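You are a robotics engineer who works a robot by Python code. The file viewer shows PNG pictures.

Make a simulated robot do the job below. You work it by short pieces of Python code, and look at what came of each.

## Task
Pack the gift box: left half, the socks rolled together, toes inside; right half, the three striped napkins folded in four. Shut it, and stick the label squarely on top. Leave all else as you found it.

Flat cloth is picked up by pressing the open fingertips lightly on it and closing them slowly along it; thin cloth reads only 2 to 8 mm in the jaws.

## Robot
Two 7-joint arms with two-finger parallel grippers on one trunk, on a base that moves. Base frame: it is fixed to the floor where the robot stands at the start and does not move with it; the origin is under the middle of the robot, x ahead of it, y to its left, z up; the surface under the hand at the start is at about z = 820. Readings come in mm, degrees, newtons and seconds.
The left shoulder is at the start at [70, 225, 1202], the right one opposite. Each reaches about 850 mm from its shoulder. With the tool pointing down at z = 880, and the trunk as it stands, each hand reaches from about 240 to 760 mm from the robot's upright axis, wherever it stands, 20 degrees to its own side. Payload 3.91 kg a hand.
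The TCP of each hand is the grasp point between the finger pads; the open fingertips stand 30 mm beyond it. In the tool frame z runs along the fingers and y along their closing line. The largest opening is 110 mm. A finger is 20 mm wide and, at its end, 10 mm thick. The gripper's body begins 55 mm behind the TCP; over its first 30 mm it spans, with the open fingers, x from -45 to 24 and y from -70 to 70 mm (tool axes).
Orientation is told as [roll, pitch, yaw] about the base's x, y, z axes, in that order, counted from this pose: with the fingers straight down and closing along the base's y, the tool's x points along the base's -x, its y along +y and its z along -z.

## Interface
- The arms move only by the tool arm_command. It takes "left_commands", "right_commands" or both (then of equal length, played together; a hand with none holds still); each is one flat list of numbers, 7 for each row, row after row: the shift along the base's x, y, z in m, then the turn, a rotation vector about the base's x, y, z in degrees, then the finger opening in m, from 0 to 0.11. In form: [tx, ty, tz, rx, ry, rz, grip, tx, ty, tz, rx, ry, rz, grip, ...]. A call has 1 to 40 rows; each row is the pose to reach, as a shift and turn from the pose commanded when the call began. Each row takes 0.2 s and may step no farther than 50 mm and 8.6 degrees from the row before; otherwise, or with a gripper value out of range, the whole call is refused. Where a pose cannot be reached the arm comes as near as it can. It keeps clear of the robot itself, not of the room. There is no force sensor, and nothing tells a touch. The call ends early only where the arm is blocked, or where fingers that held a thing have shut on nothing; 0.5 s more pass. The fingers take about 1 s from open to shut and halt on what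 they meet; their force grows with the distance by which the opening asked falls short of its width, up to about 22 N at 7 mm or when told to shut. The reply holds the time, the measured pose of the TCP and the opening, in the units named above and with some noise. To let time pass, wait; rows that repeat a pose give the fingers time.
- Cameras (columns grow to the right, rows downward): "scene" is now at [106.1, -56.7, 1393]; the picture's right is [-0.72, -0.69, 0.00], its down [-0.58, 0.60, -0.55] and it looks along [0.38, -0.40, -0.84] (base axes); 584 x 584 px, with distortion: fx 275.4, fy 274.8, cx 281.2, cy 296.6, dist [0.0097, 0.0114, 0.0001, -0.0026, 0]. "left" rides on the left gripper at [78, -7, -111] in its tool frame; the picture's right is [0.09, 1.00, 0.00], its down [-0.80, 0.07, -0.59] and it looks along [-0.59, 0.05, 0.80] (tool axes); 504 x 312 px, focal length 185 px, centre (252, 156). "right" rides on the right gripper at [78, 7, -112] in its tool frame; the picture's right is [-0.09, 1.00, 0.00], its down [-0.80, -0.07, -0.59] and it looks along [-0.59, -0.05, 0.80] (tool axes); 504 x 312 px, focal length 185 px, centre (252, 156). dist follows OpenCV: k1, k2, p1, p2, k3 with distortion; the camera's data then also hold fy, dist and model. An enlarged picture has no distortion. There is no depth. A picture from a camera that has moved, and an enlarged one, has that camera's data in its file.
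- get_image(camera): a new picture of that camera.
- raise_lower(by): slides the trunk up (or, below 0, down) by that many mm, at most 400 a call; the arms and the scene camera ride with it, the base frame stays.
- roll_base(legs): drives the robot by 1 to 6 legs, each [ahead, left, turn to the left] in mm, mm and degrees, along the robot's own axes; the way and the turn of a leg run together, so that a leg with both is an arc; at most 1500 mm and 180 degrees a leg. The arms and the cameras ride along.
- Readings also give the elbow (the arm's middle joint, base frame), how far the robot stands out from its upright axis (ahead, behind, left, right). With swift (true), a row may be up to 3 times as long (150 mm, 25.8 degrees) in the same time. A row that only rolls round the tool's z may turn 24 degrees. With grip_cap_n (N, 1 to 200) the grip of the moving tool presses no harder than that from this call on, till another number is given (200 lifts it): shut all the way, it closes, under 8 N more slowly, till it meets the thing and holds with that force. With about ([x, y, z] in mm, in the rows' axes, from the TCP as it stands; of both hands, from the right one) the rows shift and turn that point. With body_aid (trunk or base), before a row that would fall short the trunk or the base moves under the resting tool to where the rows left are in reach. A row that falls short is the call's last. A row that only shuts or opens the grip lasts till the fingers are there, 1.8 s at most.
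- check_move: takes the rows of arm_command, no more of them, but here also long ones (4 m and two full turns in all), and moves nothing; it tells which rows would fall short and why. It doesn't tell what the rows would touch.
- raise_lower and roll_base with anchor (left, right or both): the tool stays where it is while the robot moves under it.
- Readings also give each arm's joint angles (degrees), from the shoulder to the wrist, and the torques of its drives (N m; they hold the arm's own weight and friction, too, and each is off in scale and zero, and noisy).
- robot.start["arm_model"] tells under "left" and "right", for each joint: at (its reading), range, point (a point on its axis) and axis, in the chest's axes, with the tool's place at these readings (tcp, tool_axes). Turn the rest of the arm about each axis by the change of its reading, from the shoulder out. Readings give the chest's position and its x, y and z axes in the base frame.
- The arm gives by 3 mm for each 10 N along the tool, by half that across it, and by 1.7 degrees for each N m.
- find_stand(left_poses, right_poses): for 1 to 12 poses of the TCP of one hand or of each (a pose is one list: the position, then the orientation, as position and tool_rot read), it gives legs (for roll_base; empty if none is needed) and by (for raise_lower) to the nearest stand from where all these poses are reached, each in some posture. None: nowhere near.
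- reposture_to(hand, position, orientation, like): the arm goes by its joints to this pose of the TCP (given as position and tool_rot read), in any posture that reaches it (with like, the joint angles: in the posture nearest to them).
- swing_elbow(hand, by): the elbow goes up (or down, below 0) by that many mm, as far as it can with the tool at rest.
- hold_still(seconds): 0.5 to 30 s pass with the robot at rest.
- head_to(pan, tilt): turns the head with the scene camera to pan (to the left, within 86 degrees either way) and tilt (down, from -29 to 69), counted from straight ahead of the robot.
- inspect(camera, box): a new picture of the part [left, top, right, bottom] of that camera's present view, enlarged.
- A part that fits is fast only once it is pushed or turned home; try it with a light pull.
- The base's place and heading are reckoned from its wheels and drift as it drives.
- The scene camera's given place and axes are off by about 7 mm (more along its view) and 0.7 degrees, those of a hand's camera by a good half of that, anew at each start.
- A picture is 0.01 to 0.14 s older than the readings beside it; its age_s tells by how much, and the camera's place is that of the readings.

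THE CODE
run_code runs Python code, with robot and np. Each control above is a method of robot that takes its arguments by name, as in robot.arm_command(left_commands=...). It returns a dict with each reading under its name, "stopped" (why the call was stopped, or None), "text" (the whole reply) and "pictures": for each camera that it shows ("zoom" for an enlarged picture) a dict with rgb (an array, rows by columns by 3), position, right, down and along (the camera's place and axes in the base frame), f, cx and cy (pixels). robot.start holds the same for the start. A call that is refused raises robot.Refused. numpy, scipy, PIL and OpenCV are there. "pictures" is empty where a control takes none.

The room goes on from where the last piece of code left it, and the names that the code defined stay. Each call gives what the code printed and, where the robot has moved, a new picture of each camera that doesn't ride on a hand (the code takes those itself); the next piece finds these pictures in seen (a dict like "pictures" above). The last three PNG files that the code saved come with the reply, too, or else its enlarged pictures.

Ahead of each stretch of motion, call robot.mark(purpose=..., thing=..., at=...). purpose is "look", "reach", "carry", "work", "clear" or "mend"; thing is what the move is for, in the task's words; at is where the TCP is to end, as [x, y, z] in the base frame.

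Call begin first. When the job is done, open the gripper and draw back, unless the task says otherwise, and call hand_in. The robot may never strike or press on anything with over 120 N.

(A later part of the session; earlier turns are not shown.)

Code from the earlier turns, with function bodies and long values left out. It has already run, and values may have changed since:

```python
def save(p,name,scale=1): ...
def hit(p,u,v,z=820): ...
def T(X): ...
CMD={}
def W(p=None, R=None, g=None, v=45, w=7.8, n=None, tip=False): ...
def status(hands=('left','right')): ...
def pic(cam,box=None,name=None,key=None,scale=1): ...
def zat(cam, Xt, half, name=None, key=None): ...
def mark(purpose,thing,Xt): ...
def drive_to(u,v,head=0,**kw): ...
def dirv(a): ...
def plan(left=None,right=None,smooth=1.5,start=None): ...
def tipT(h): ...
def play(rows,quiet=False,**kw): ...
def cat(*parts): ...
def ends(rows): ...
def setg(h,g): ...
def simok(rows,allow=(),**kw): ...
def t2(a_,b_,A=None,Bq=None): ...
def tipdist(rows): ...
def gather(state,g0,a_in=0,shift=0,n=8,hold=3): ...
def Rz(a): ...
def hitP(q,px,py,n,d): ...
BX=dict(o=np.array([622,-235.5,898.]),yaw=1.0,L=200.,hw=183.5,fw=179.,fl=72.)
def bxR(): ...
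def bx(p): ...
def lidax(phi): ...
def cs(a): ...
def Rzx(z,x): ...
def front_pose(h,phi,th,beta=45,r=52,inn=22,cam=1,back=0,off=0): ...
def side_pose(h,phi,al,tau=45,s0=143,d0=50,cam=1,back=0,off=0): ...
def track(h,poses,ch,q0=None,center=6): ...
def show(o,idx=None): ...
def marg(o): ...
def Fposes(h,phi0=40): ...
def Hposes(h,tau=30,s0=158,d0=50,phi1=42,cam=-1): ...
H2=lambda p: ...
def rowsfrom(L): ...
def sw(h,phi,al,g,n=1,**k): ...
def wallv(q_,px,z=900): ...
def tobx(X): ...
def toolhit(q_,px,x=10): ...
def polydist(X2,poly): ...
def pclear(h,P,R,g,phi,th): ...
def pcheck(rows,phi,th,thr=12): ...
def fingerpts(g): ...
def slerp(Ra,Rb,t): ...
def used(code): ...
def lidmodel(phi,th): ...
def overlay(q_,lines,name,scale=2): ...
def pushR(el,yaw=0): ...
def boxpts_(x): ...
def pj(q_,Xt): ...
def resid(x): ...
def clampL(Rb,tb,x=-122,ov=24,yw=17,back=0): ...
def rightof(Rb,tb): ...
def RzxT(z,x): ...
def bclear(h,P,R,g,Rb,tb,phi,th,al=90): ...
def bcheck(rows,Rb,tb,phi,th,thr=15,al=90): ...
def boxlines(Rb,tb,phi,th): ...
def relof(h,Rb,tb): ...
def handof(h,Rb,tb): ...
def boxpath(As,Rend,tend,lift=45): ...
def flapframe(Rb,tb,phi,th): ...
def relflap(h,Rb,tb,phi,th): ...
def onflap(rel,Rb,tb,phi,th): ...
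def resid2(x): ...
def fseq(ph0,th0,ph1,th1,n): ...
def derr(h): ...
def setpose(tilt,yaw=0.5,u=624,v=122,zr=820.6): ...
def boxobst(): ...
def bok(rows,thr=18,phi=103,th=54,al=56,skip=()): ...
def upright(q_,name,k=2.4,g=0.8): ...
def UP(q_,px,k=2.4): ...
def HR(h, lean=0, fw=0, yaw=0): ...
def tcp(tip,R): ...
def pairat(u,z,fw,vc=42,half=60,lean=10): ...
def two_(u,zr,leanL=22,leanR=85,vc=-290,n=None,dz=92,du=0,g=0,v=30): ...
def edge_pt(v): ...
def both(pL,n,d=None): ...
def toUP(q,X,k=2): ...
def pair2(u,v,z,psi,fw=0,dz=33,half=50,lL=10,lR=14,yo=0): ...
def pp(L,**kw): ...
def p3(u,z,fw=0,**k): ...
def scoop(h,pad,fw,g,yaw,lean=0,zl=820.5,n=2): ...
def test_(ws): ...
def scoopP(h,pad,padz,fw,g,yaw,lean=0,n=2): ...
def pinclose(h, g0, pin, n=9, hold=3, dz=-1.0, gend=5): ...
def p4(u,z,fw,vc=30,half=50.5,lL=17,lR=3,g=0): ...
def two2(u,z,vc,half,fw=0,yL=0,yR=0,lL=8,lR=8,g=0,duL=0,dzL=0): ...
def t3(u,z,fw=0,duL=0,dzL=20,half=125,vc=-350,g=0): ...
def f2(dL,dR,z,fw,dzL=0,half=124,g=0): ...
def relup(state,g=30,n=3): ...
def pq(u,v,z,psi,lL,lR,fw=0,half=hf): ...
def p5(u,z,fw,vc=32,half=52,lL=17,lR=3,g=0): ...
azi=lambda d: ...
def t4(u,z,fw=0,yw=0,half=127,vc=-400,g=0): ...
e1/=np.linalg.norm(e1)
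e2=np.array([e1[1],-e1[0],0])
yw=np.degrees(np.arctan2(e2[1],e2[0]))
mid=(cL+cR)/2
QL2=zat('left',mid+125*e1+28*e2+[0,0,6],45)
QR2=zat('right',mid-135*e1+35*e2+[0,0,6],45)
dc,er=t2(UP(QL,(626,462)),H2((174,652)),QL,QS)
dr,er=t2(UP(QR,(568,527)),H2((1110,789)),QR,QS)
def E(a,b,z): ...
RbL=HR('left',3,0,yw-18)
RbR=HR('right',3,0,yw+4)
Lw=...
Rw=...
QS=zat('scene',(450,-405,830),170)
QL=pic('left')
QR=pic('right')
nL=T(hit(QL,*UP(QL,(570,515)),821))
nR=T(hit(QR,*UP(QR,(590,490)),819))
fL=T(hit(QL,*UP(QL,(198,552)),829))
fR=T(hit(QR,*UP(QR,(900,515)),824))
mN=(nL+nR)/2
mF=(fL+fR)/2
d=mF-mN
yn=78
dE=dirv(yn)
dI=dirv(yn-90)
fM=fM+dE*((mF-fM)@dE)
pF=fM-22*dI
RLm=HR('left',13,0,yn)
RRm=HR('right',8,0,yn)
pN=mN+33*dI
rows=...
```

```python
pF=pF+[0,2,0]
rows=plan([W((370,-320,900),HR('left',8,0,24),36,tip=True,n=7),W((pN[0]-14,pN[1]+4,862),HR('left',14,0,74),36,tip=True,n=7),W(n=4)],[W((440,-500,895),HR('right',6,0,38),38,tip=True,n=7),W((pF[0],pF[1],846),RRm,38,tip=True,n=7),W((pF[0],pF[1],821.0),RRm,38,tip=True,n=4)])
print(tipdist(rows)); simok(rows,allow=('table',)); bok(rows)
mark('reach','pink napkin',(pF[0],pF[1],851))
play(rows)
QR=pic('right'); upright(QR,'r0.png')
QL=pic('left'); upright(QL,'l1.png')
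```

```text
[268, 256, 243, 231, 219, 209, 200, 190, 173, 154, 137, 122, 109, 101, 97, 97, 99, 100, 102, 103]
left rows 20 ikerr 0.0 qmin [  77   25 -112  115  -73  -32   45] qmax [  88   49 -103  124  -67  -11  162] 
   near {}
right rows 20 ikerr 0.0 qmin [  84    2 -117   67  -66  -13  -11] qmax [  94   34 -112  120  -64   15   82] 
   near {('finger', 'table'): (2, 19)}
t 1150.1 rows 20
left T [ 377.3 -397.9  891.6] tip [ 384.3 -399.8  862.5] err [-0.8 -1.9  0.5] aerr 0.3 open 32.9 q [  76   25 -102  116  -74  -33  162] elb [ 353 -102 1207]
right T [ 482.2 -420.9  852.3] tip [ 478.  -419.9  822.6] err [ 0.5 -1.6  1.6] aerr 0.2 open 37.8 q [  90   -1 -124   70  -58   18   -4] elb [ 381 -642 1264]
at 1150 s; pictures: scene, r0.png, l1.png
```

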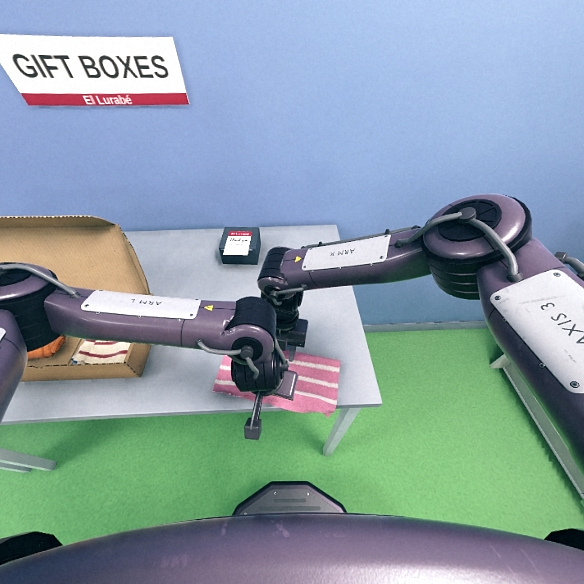

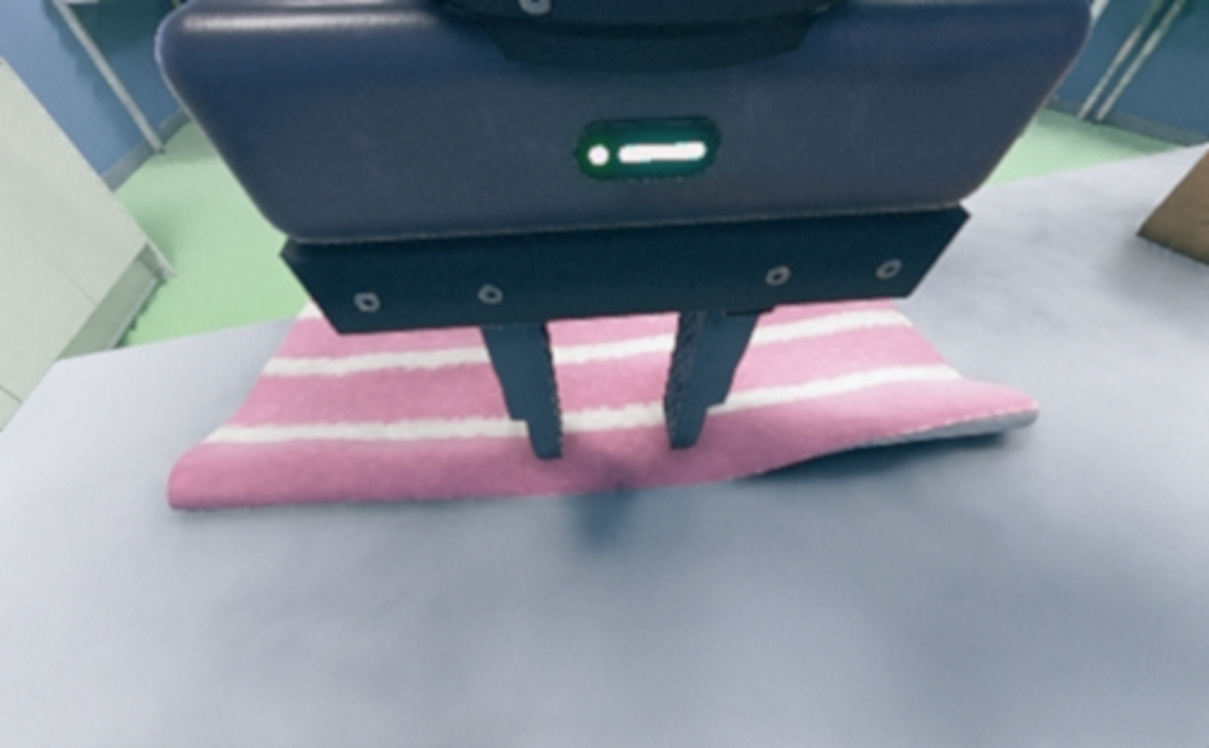

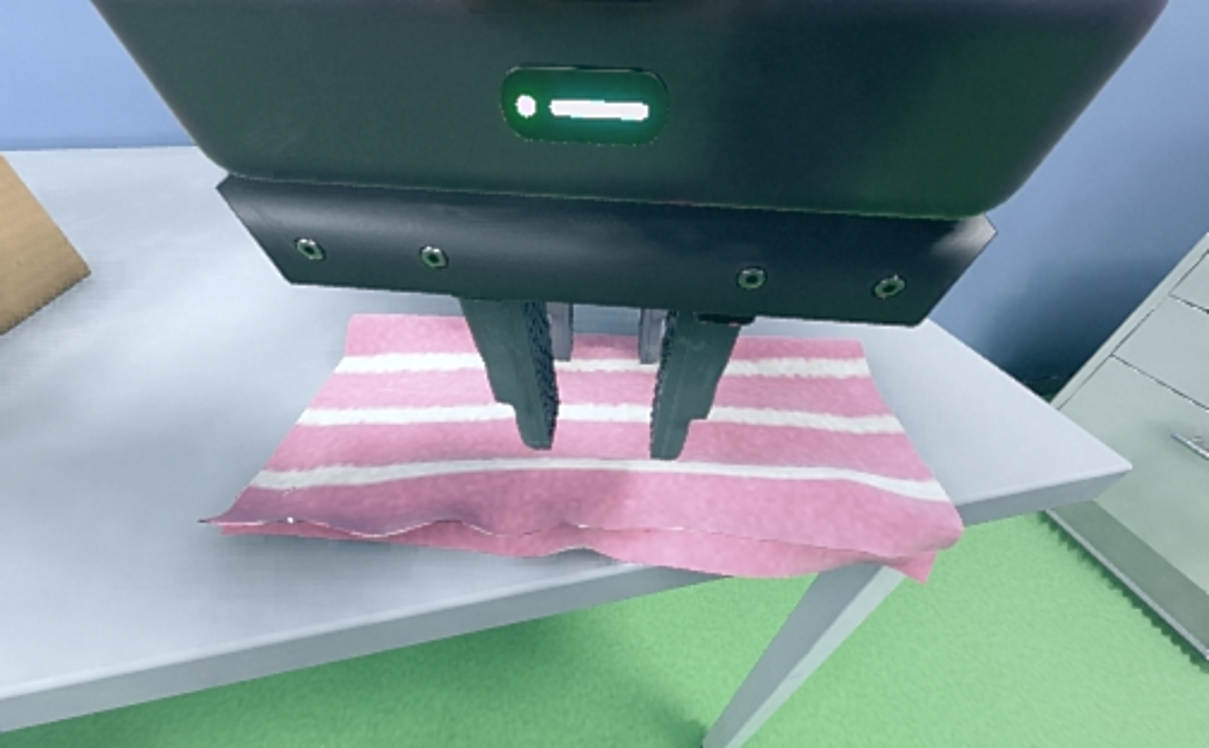

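```python
pF2=pF+26*dI
aL=tipT('left').copy()
r1=plan([W(aL+12*dI+[0,0,-12],HR('left',14,0,76),36,tip=True,n=6)],[W((pF2[0],pF2[1],821.0),RRm,38,tip=True,n=6)],smooth=0.6); e=ends(r1)
r2={'left':[e['left']]*11,'right':gather(e['right'],38,n=9,hold=2)}
rows=cat(r1,r2); simok(rows,allow=('table',))
mark('reach','pink napkin',(pF2[0],pF2[1],851))
play(rows,grip_cap_n=22); setg('right',0)
QR=zat('right',(pF2[0],pF2[1],826),45); upright(QR,'r1.png',k=2.2)
QL=pic('left'); upright(QL,'l1.png')
QL2=zat('left',(392,-400,822),45); upright(QL2,'l2.png',k=2.2)
```

```text
left rows 18 ikerr 0.0 qmin [  73   25 -103  111  -74  -34  159] qmax [  76   25 -101  115  -73  -32  161] 
   near {}
right rows 18 ikerr 0.0 qmin [  82   -1 -122   59  -68   12  -17] qmax [  87    0 -113   68  -60   17   -7] 
   near {('finger', 'table'): (2, 17)}
t 1155.6 rows 18
left T [ 389.5 -400.6  879.3] tip [ 396.4 -402.2  850.2] err [-0.4 -1.8  0.2] aerr 0.3 open 32.9 q [  75   24 -103  112  -73  -33  161] elb [ 353 -105 1201]
right T [ 508.1 -425.4  852.3] tip [ 504.  -424.6  822.6] err [ 1.  -0.8  1.6] aerr 0.1 open 1.9 q [  89   -3 -126   63  -58   22   -8] elb [ 380 -631 1261]
at 1156 s; pictures: scene, r1.png, l1.png, l2.png
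```

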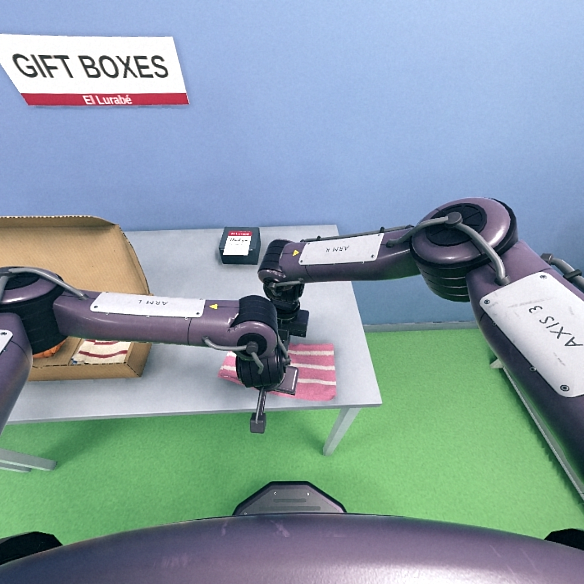

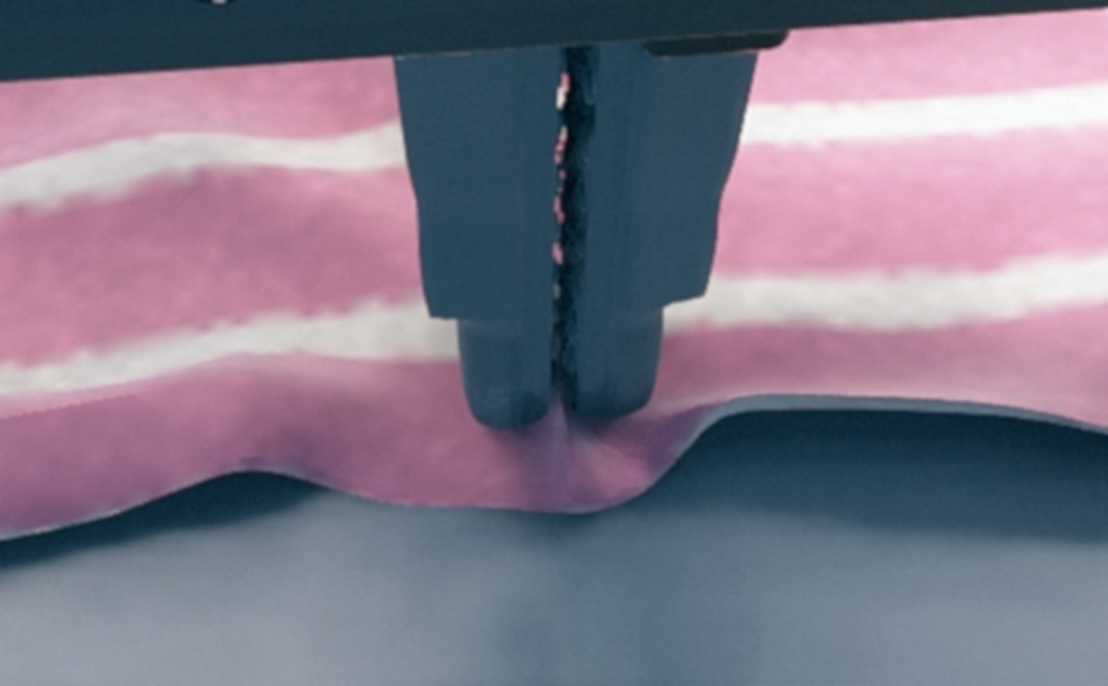

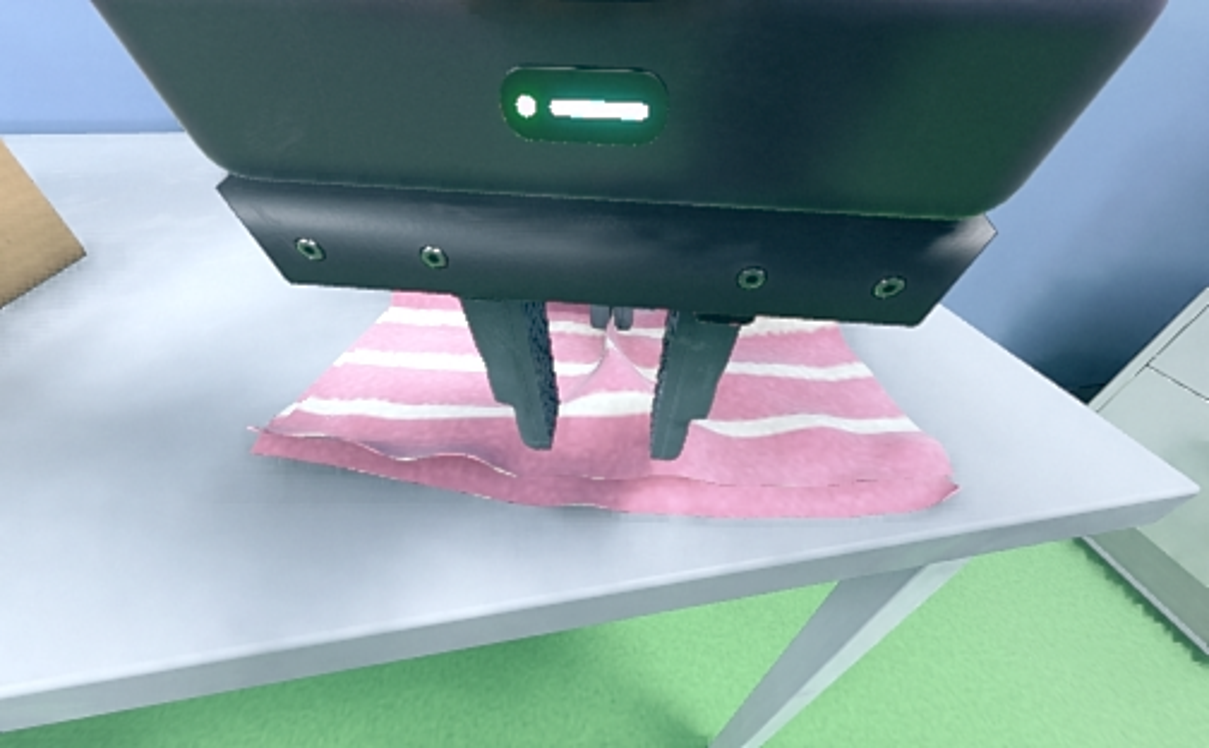

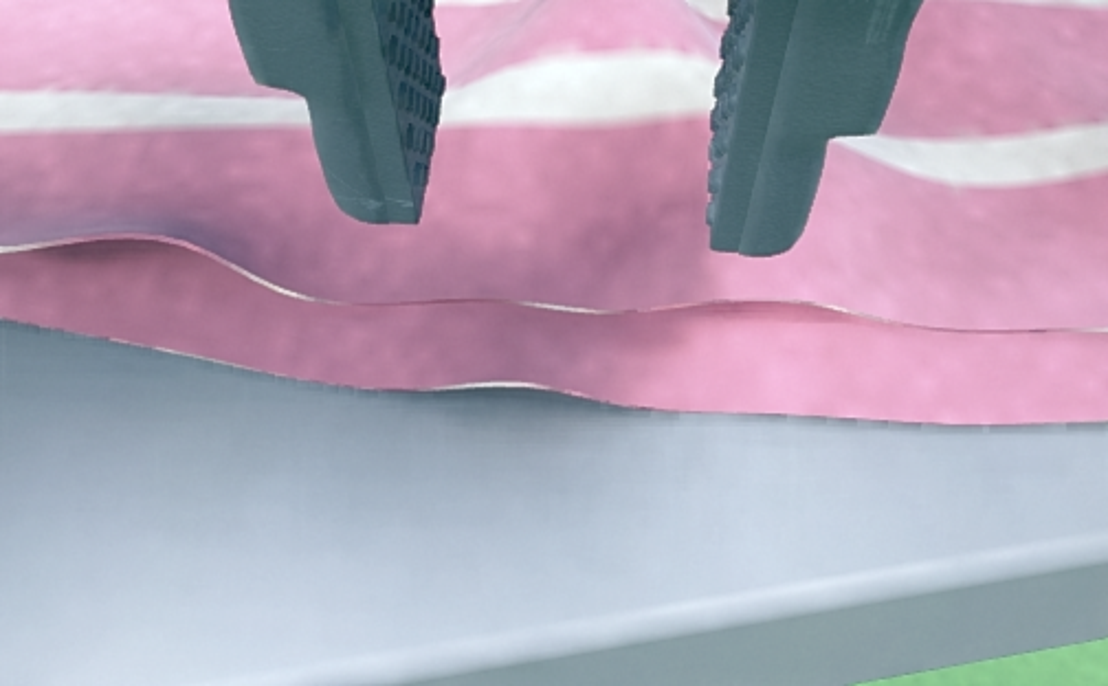

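```python
a_=T(hit(QL,*UP(QL,(252,453)),822)); b_=T(hit(QL,*UP(QL,(957,492)),826)); m_=(a_+b_)/2; print(a_.round(),b_.round(),m_.round(1),np.linalg.norm(a_-b_))
lo=[T(hit(QL2,*UP(QL2,p,2.2),821.3)) for p in [(380,389),(720,412)]]; tp=[T(hit(QL2,*UP(QL2,p,2.2),z)) for p,z in [((370,303),823),((610,312),823),((900,326),823)]]
yn=azi(lo[0]-lo[1]); print(yn,np.round(lo,1).tolist()); yn=77
dE=dirv(yn); dI=dirv(yn-90); m0=(lo[0]+lo[1])/2; m0=m0+dE*((m_-m0)@dE); m0[2]=0
print([round((p-m0)@dI,1) for p in lo],[round((p-m0)@dI,1) for p in tp],m0)
c2=m0+(5+9)*dI+[0,1.8,0]
RL3=HR('left',13,0,yn)
r1=plan([W(c2+[0,0,830],RL3,36,tip=True,n=3),W(c2+[0,0,821.5],RL3,36,tip=True,n=3),W(n=1)],None,smooth=0.4)
simok(r1,allow=('table',))
mark('reach','pink napkin',(c2[0]-7,c2[1],851))
play(r1)
QL2=zat('left',(c2[0]-4,c2[1],824),34); upright(QL2,'l1.png',k=2.2)
```

```text
[ 429. -264.  822.] [ 369. -536.  826.] [ 399. -400.  824.] 279.0387056379839
77.58550485057444 [[388.7, -377.3, 821.3], [379.4, -419.5, 821.3]]
[np.float64(-0.2), np.float64(0.2)] [np.float64(11.6), np.float64(13.0), np.float64(14.2)] [ 384.47 -396.61    0.  ]
left rows 8 ikerr 0.0 qmin [  67   25 -102  107  -72  -37  154] qmax [ 74  26 -98 111 -72 -33 159] 
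   near {('finger', 'table'): (1, 6)}
t 1157.5 rows 8
left T [ 391.1 -397.9  852.8] tip [ 397.5 -399.5  823.5] err [-0.5 -1.5  2.1] aerr 0.3 open 32.9 q [  73   24 -105  108  -69  -33  158] elb [ 350 -106 1191]
at 1158 s; pictures: scene, l1.png
```

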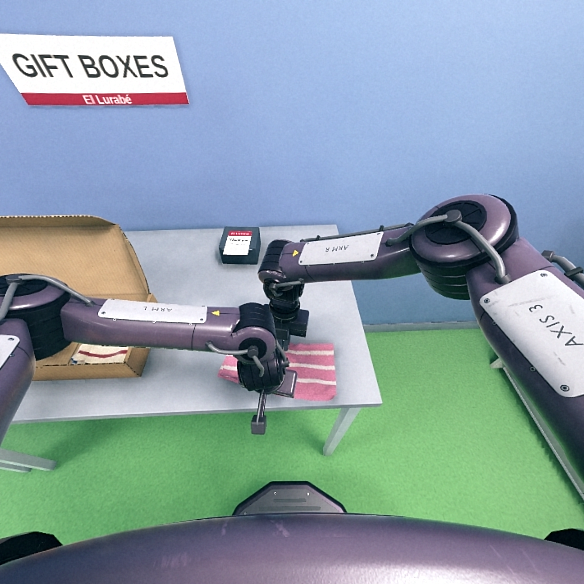

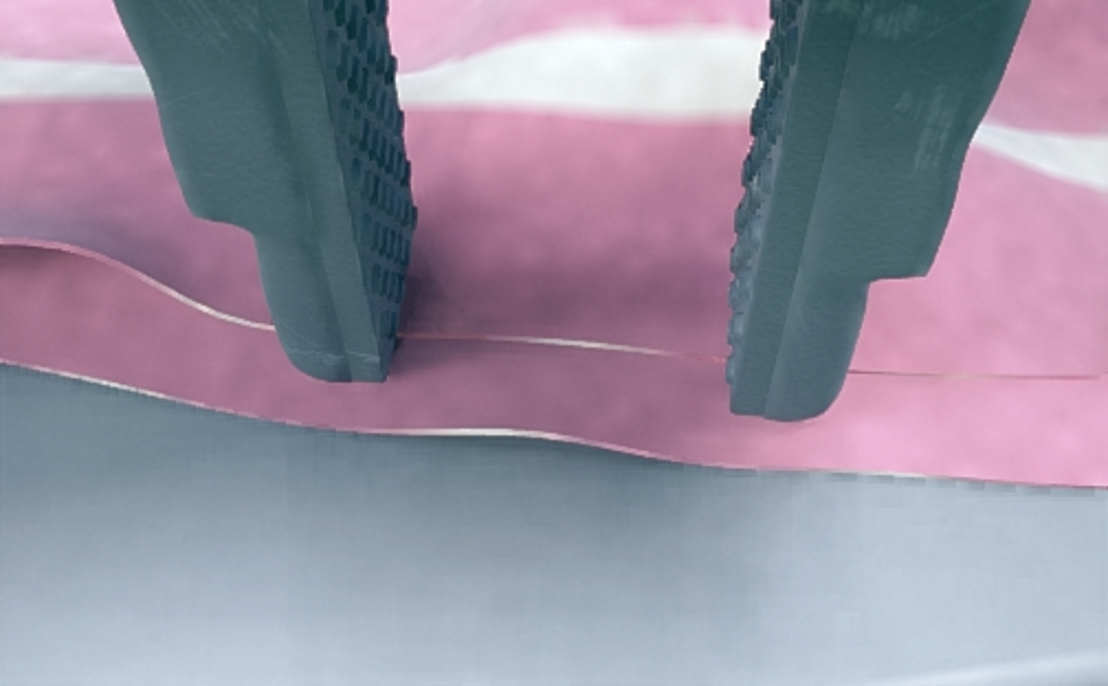

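```python
play({'left':gather(CMD['left'],33,n=9,hold=2)},grip_cap_n=22); setg('left',0)
QL2=zat('left',(c2[0]-4,c2[1],828),32); upright(QL2,'l1.png',k=2.2)
QL=pic('left'); upright(QL,'l2.png')
```

```text
t 1161.7 rows 11
left T [ 391.6 -398.1  852.8] tip [ 398.  -399.6  823.5] err [ 0.  -1.7  2.1] aerr 0.3 open 2.2 q [  73   24 -105  108  -69  -33  158] elb [ 350 -106 1190]
at 1162 s; pictures: scene, l1.png, l2.png
```

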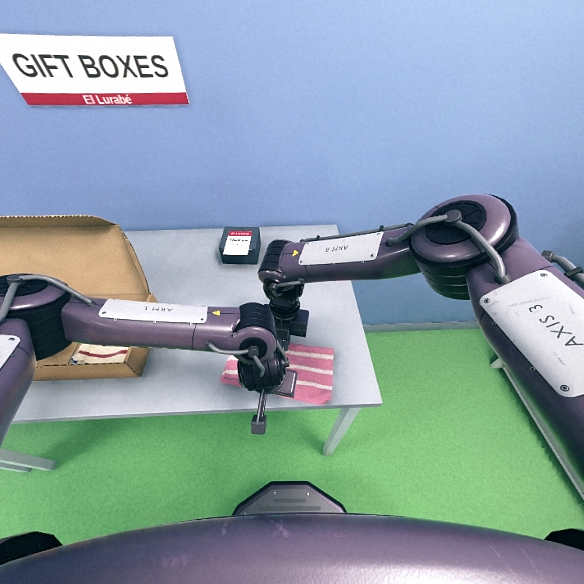

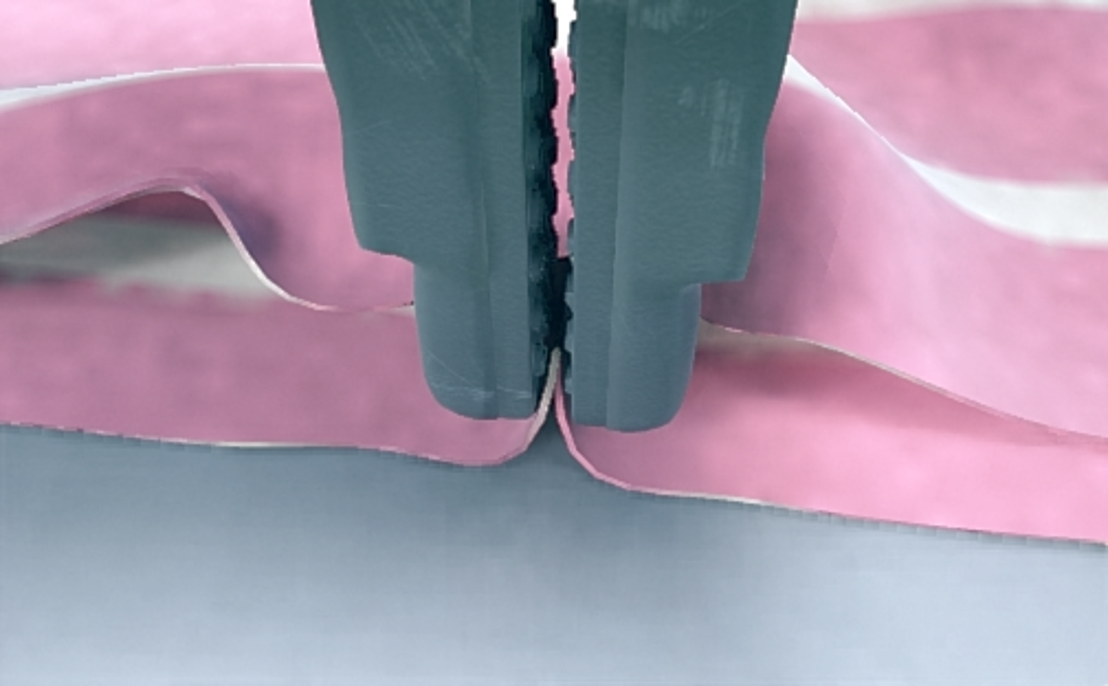

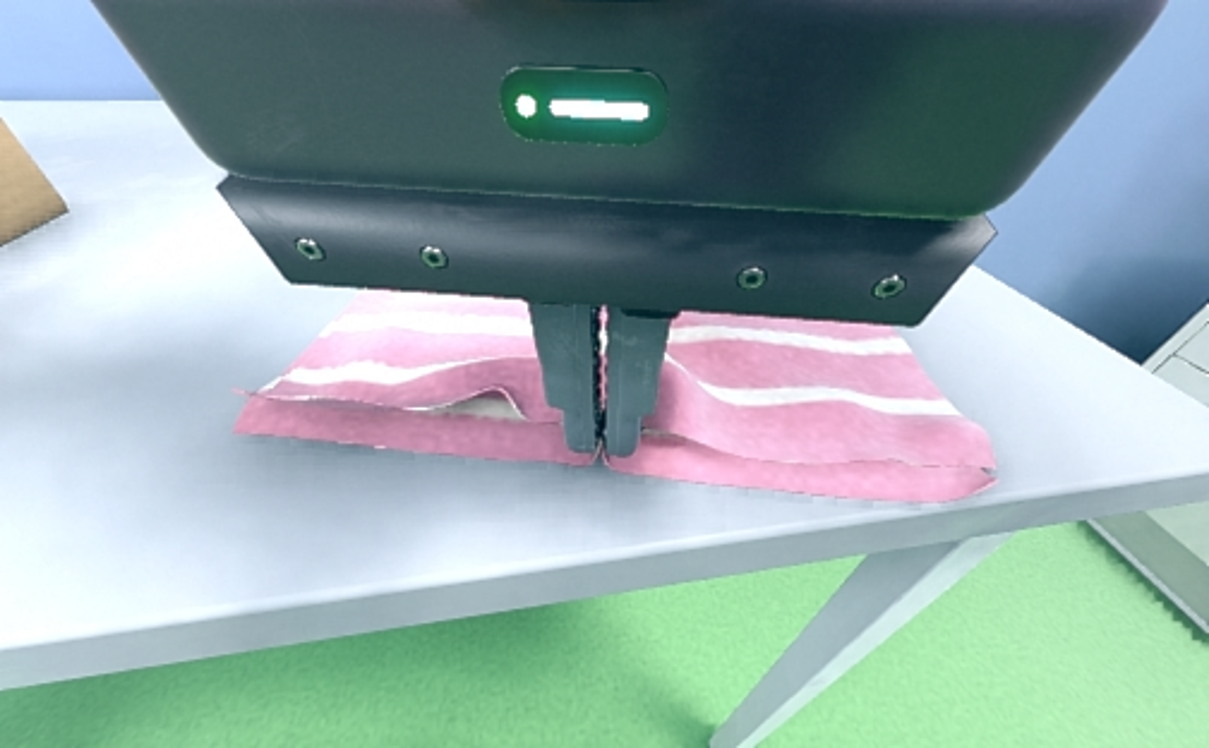

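```python
aL=tipT('left'); aR=tipT('right'); c=(aL+aR)/2; psi=azi(aL-aR); hf=np.linalg.norm((aL-aR)[:2])/2; print(c,psi,hf)
L=[(3,pq(c[0],c[1],862,psi-1,13,9,half=hf)),(3,pq(c[0]-2,c[1],925,psi-8,13,9,half=hf)),(3,pq(c[0]-6,c[1]-2,978,144,13,9,half=hf)),(3,pq(c[0]-14,c[1]-6,1018,125,13,8,half=hf)),(3,pq(c[0]-28,c[1]-12,1050,106,14,7,half=hf)),(4,pq(400,-432,1075,90,15,6,half=hf))]
rows=pp(L); print(tipdist(rows)); simok(rows,allow=('table',)); bok(rows)
mark('carry','pink napkin',(400,-432,1105))
play(rows)
QS=zat('scene',(400,-432,1000),120); save(QS,'s1.png',2)
QL=pic('left'); upright(QL,'l1.png')
QR=pic('right'); upright(QR,'r1.png')
```

```text
[ 450.59 -410.88  821.25] 166.17163076329535 54.04549410833329
[108, 108, 108, 108, 108, 108, 108, 107, 107, 107, 107, 107, 107, 107, 107, 107, 107, 107, 107, 108, 108]
left rows 21 ikerr 0.0 qmin [  72   25 -106  108  -75  -34   88] qmax [ 120   40 -100  126  -65   22  160] 
   near {('finger', 'table'): (6, 0)}
right rows 21 ikerr 0.0 qmin [  88   -2 -123   63  -70   19  -10] qmax [ 125   29 -109  120  -60   25   91] 
   near {('finger', 'table'): (6, 0)}
t 1166.4 rows 21
left T [ 400.  -371.8 1103.8] tip [ 400.1 -379.5 1074.8] err [-0.  -1.6 -0.2] aerr 0.2 open 2.2 q [111  41 -96 123 -72  19  86] elb [ 305  -28 1361]
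right T [ 400.3 -490.8 1104.2] tip [ 400.3 -487.7 1074.4] err [ 0.3 -1.6 -0.6] aerr 0.2 open 1.9 q [ 123   30 -107  120  -69   25   91] elb [ 310 -793 1418]
at 1167 s; pictures: scene, s1.png, l1.png, r1.png
```

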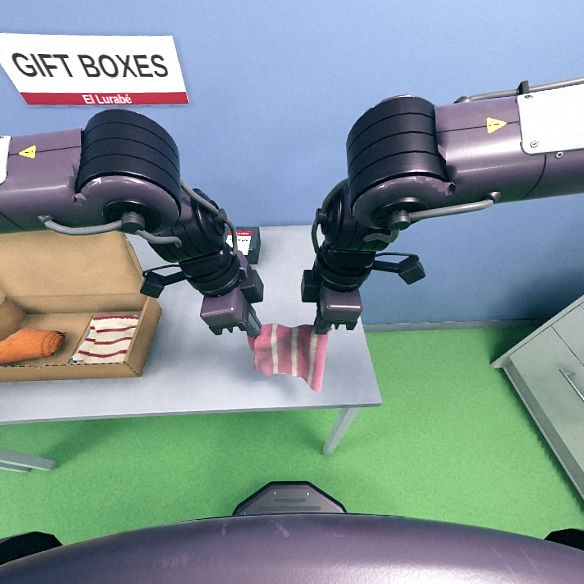

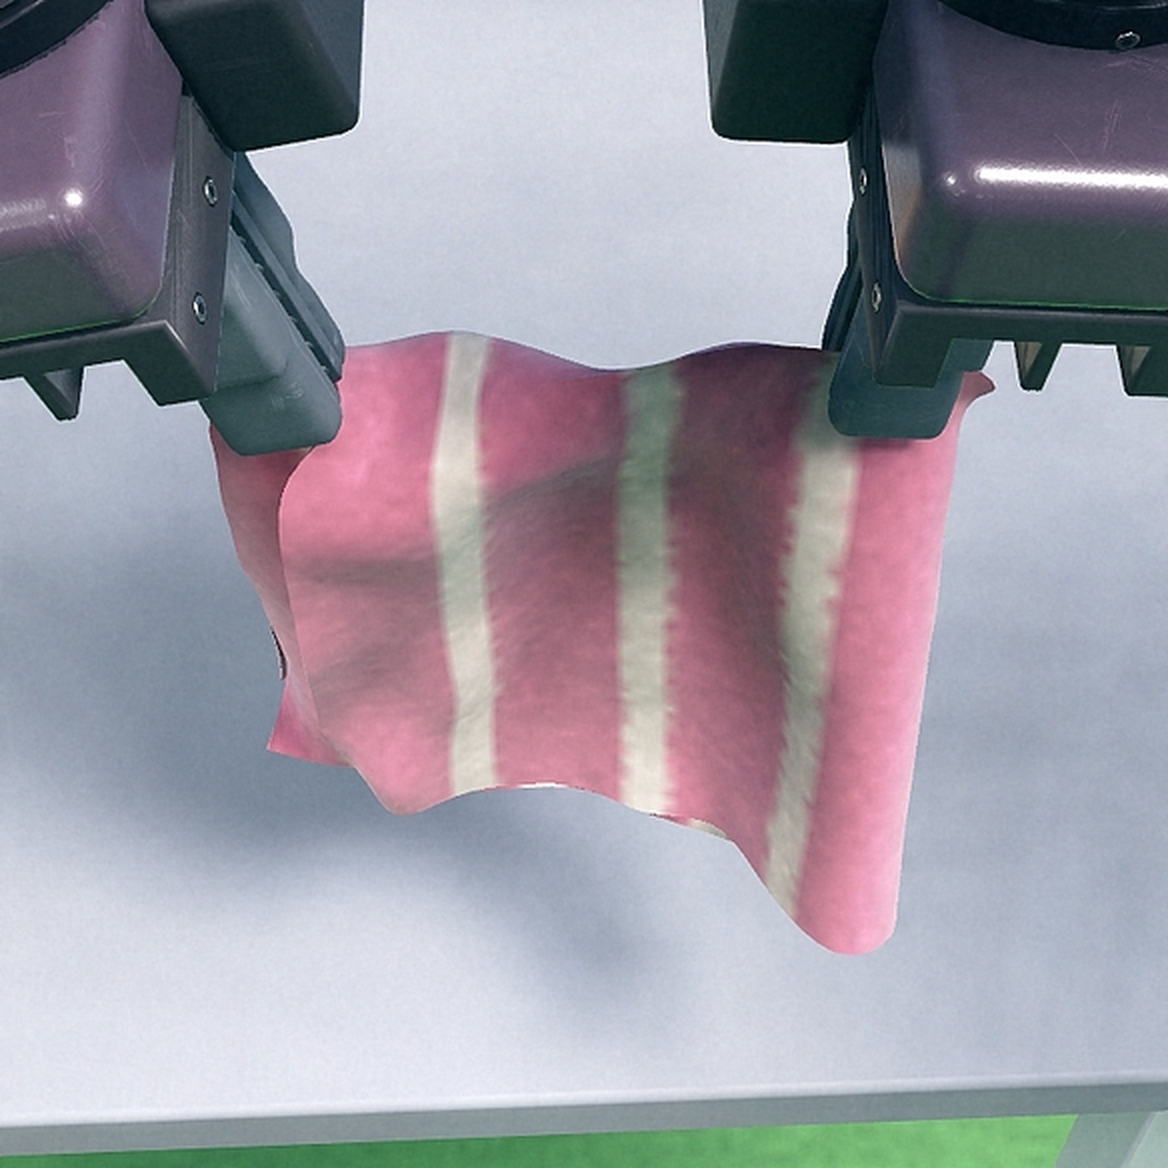

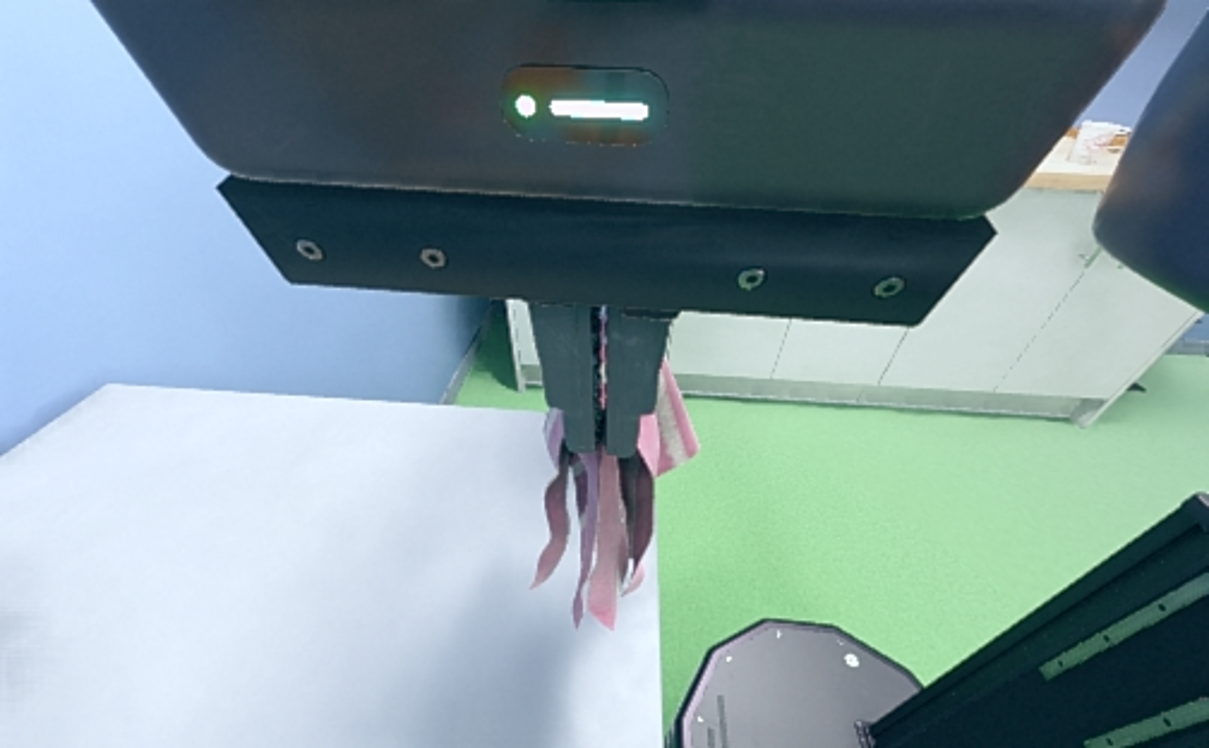

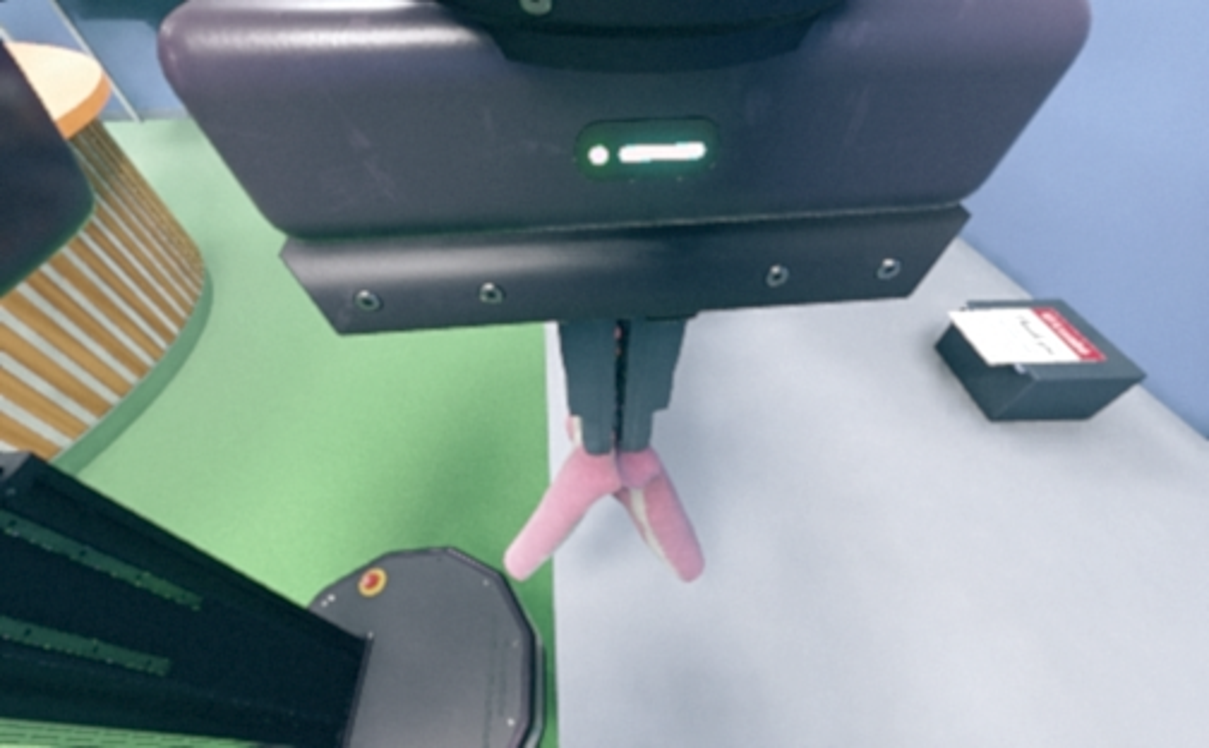

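```python
mark('carry','pink napkin',(488,38,1105))
drive_to(97,28,0); setg('left',0); setg('right',0); status()
QS=zat('scene',(520,60,880),190)
overlay(QS,boxlines(bxR(),BX['o'],103,54),'s2.png')
QR=pic('right'); upright(QR,'r1.png')
QL=pic('left'); upright(QL,'l1.png')
```

```text
base [100.1  23.6   0. ] 0.0 None [440.0, 260.0, 470.0, 430.0]
left T [ 488.9   85.3 1104. ] tip [ 489.1   77.7 1075. ] err [0. 0. 0.] aerr 0.0 open 2.2 q [111  41 -96 123 -72  19  86] elb [ 394  430 1361]
right T [ 489.2  -34.1 1104.7] tip [ 489.2  -30.9 1074.9] err [0. 0. 0.] aerr 0.0 open 1.9 q [ 123   30 -107  120  -69   25   91] elb [ 398 -336 1418]
at 1170 s; pictures: scene, s2.png, r1.png, l1.png
```

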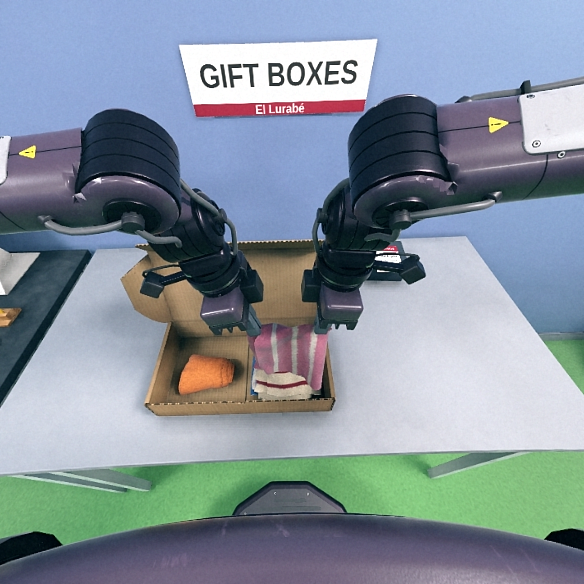

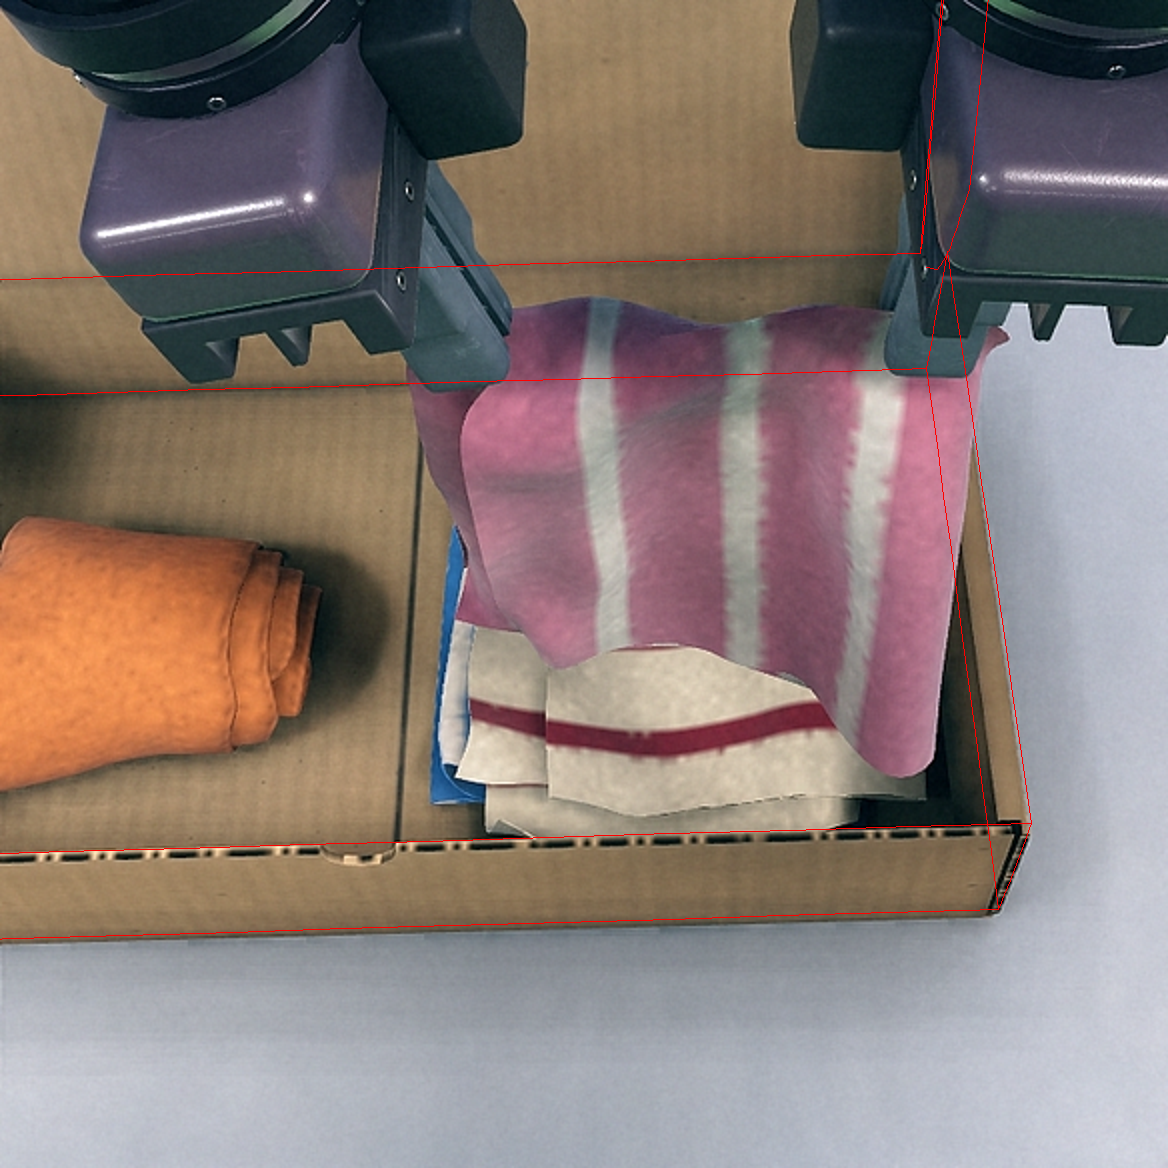

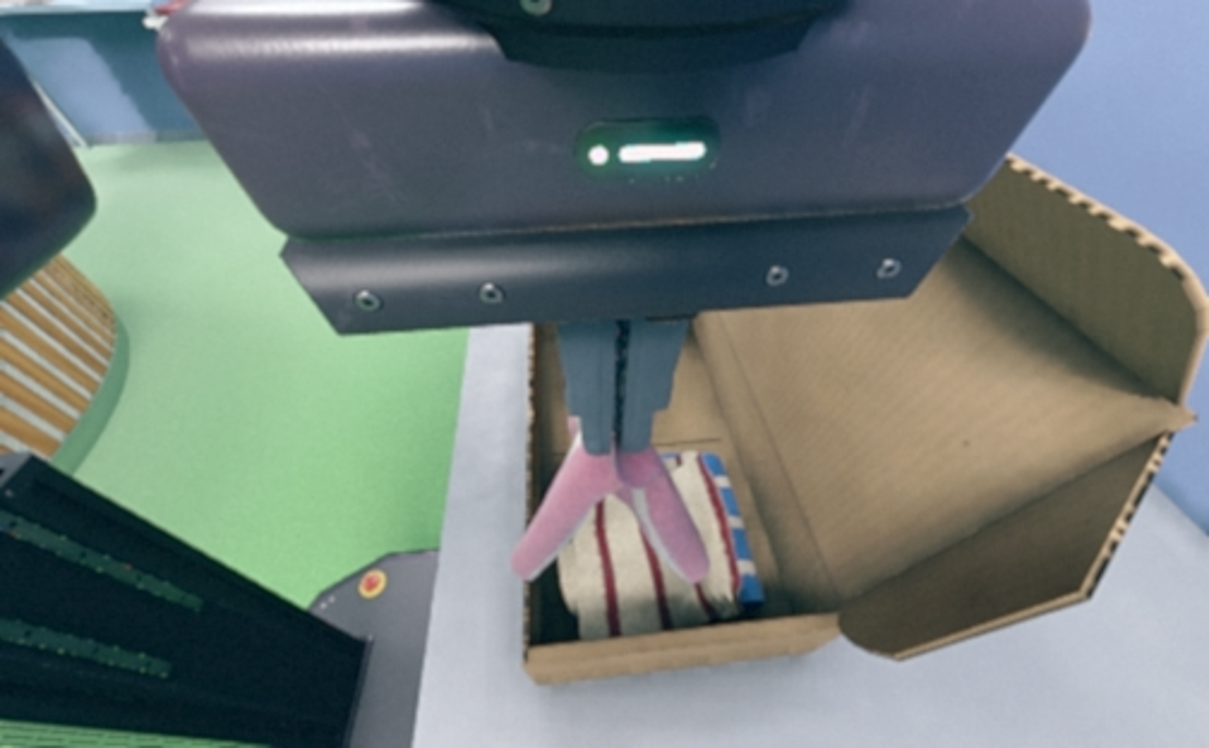

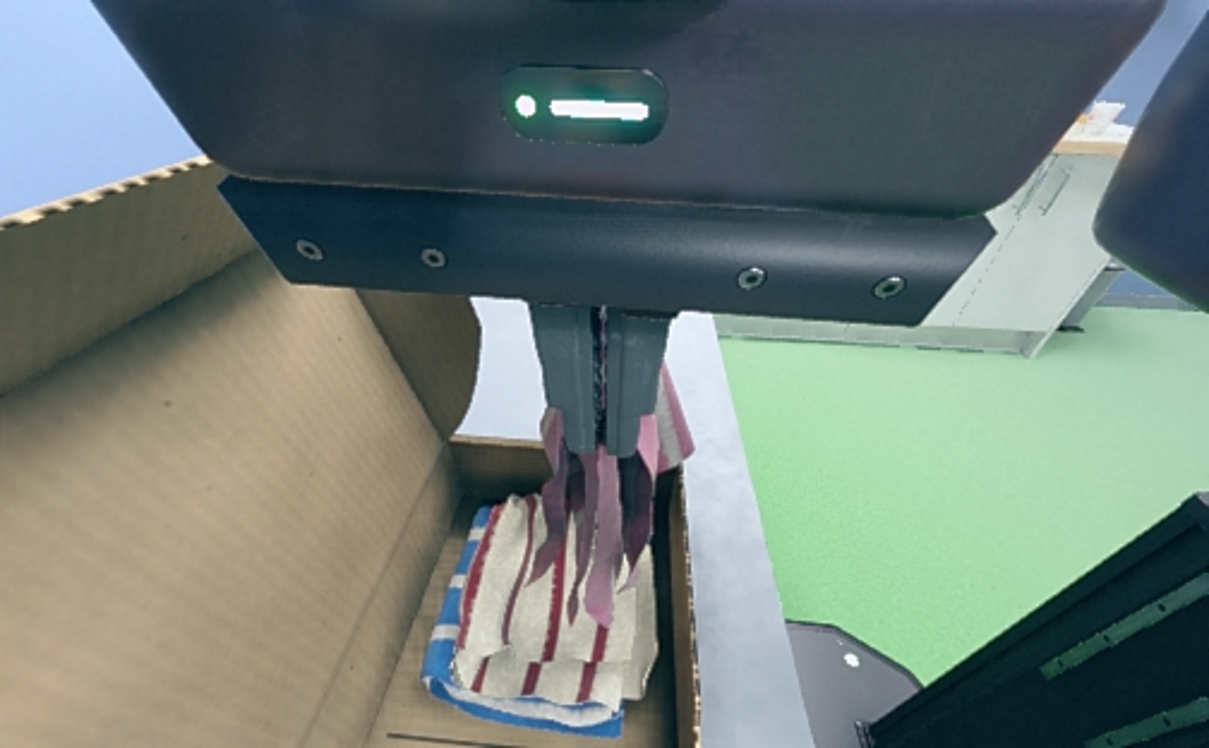

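```python
BX['o']=np.array([631.5,126.,901.]); boxobst()
def p5(u,z,fw,vc=34.5,half=54,lL=17,lR=3,g=0): return p4(u,z,fw,vc=vc,half=half,lL=lL,lR=lR,g=g)
L=[(4,p5(388,1060,-7,vc=33,lL=16,lR=5)),(2,p5(377,1016,-10)),(2,p5(403,998,-5)),(2,p5(451,988,2)),(2,p5(499,965,10)),(2,p5(539,928,16)),(2,p5(567,890,21)),(3,p5(582,856,24))]
rows=pp(L,smooth=0.9); simok(rows); bok(rows,thr=9,skip=(('finger','floor'),))
mark('carry','pink napkin',(570,34,883))
play(rows)
QS=zat('scene',(520,40,840),130,'s1.png')
QL=pic('left'); upright(QL,'l1.png')
QR=pic('right'); upright(QR,'r1.png')
```

```text
left rows 20 ikerr 0.0 qmin [  74   41 -108  110  -70  -29   48] qmax [116  47 -99 139 -40  23  98] 
   near {}
right rows 20 ikerr 0.0 qmin [  86   20 -119  103  -68  -32   76] qmax [ 124   30 -105  133  -57   28  107] 
   near {('body', 'wallR'): (11, 19)}
t 1174.7 rows 20
left T [570.5  98.8 881.9] tip [582.   90.  855.6] err [ 0.2  1.5 -0.3] aerr 0.3 open 2.2 q [  85   41 -117  111  -35  -27   54] elb [ 408  431 1246]
right T [570.4 -19.3 883.1] tip [582.5 -17.8 855.7] err [ 0.6  1.8 -0.3] aerr 0.3 open 1.9 q [  97   16 -126  105  -50  -26   84] elb [ 463 -268 1297]
at 1175 s; pictures: scene, s1.png, l1.png, r1.png
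```

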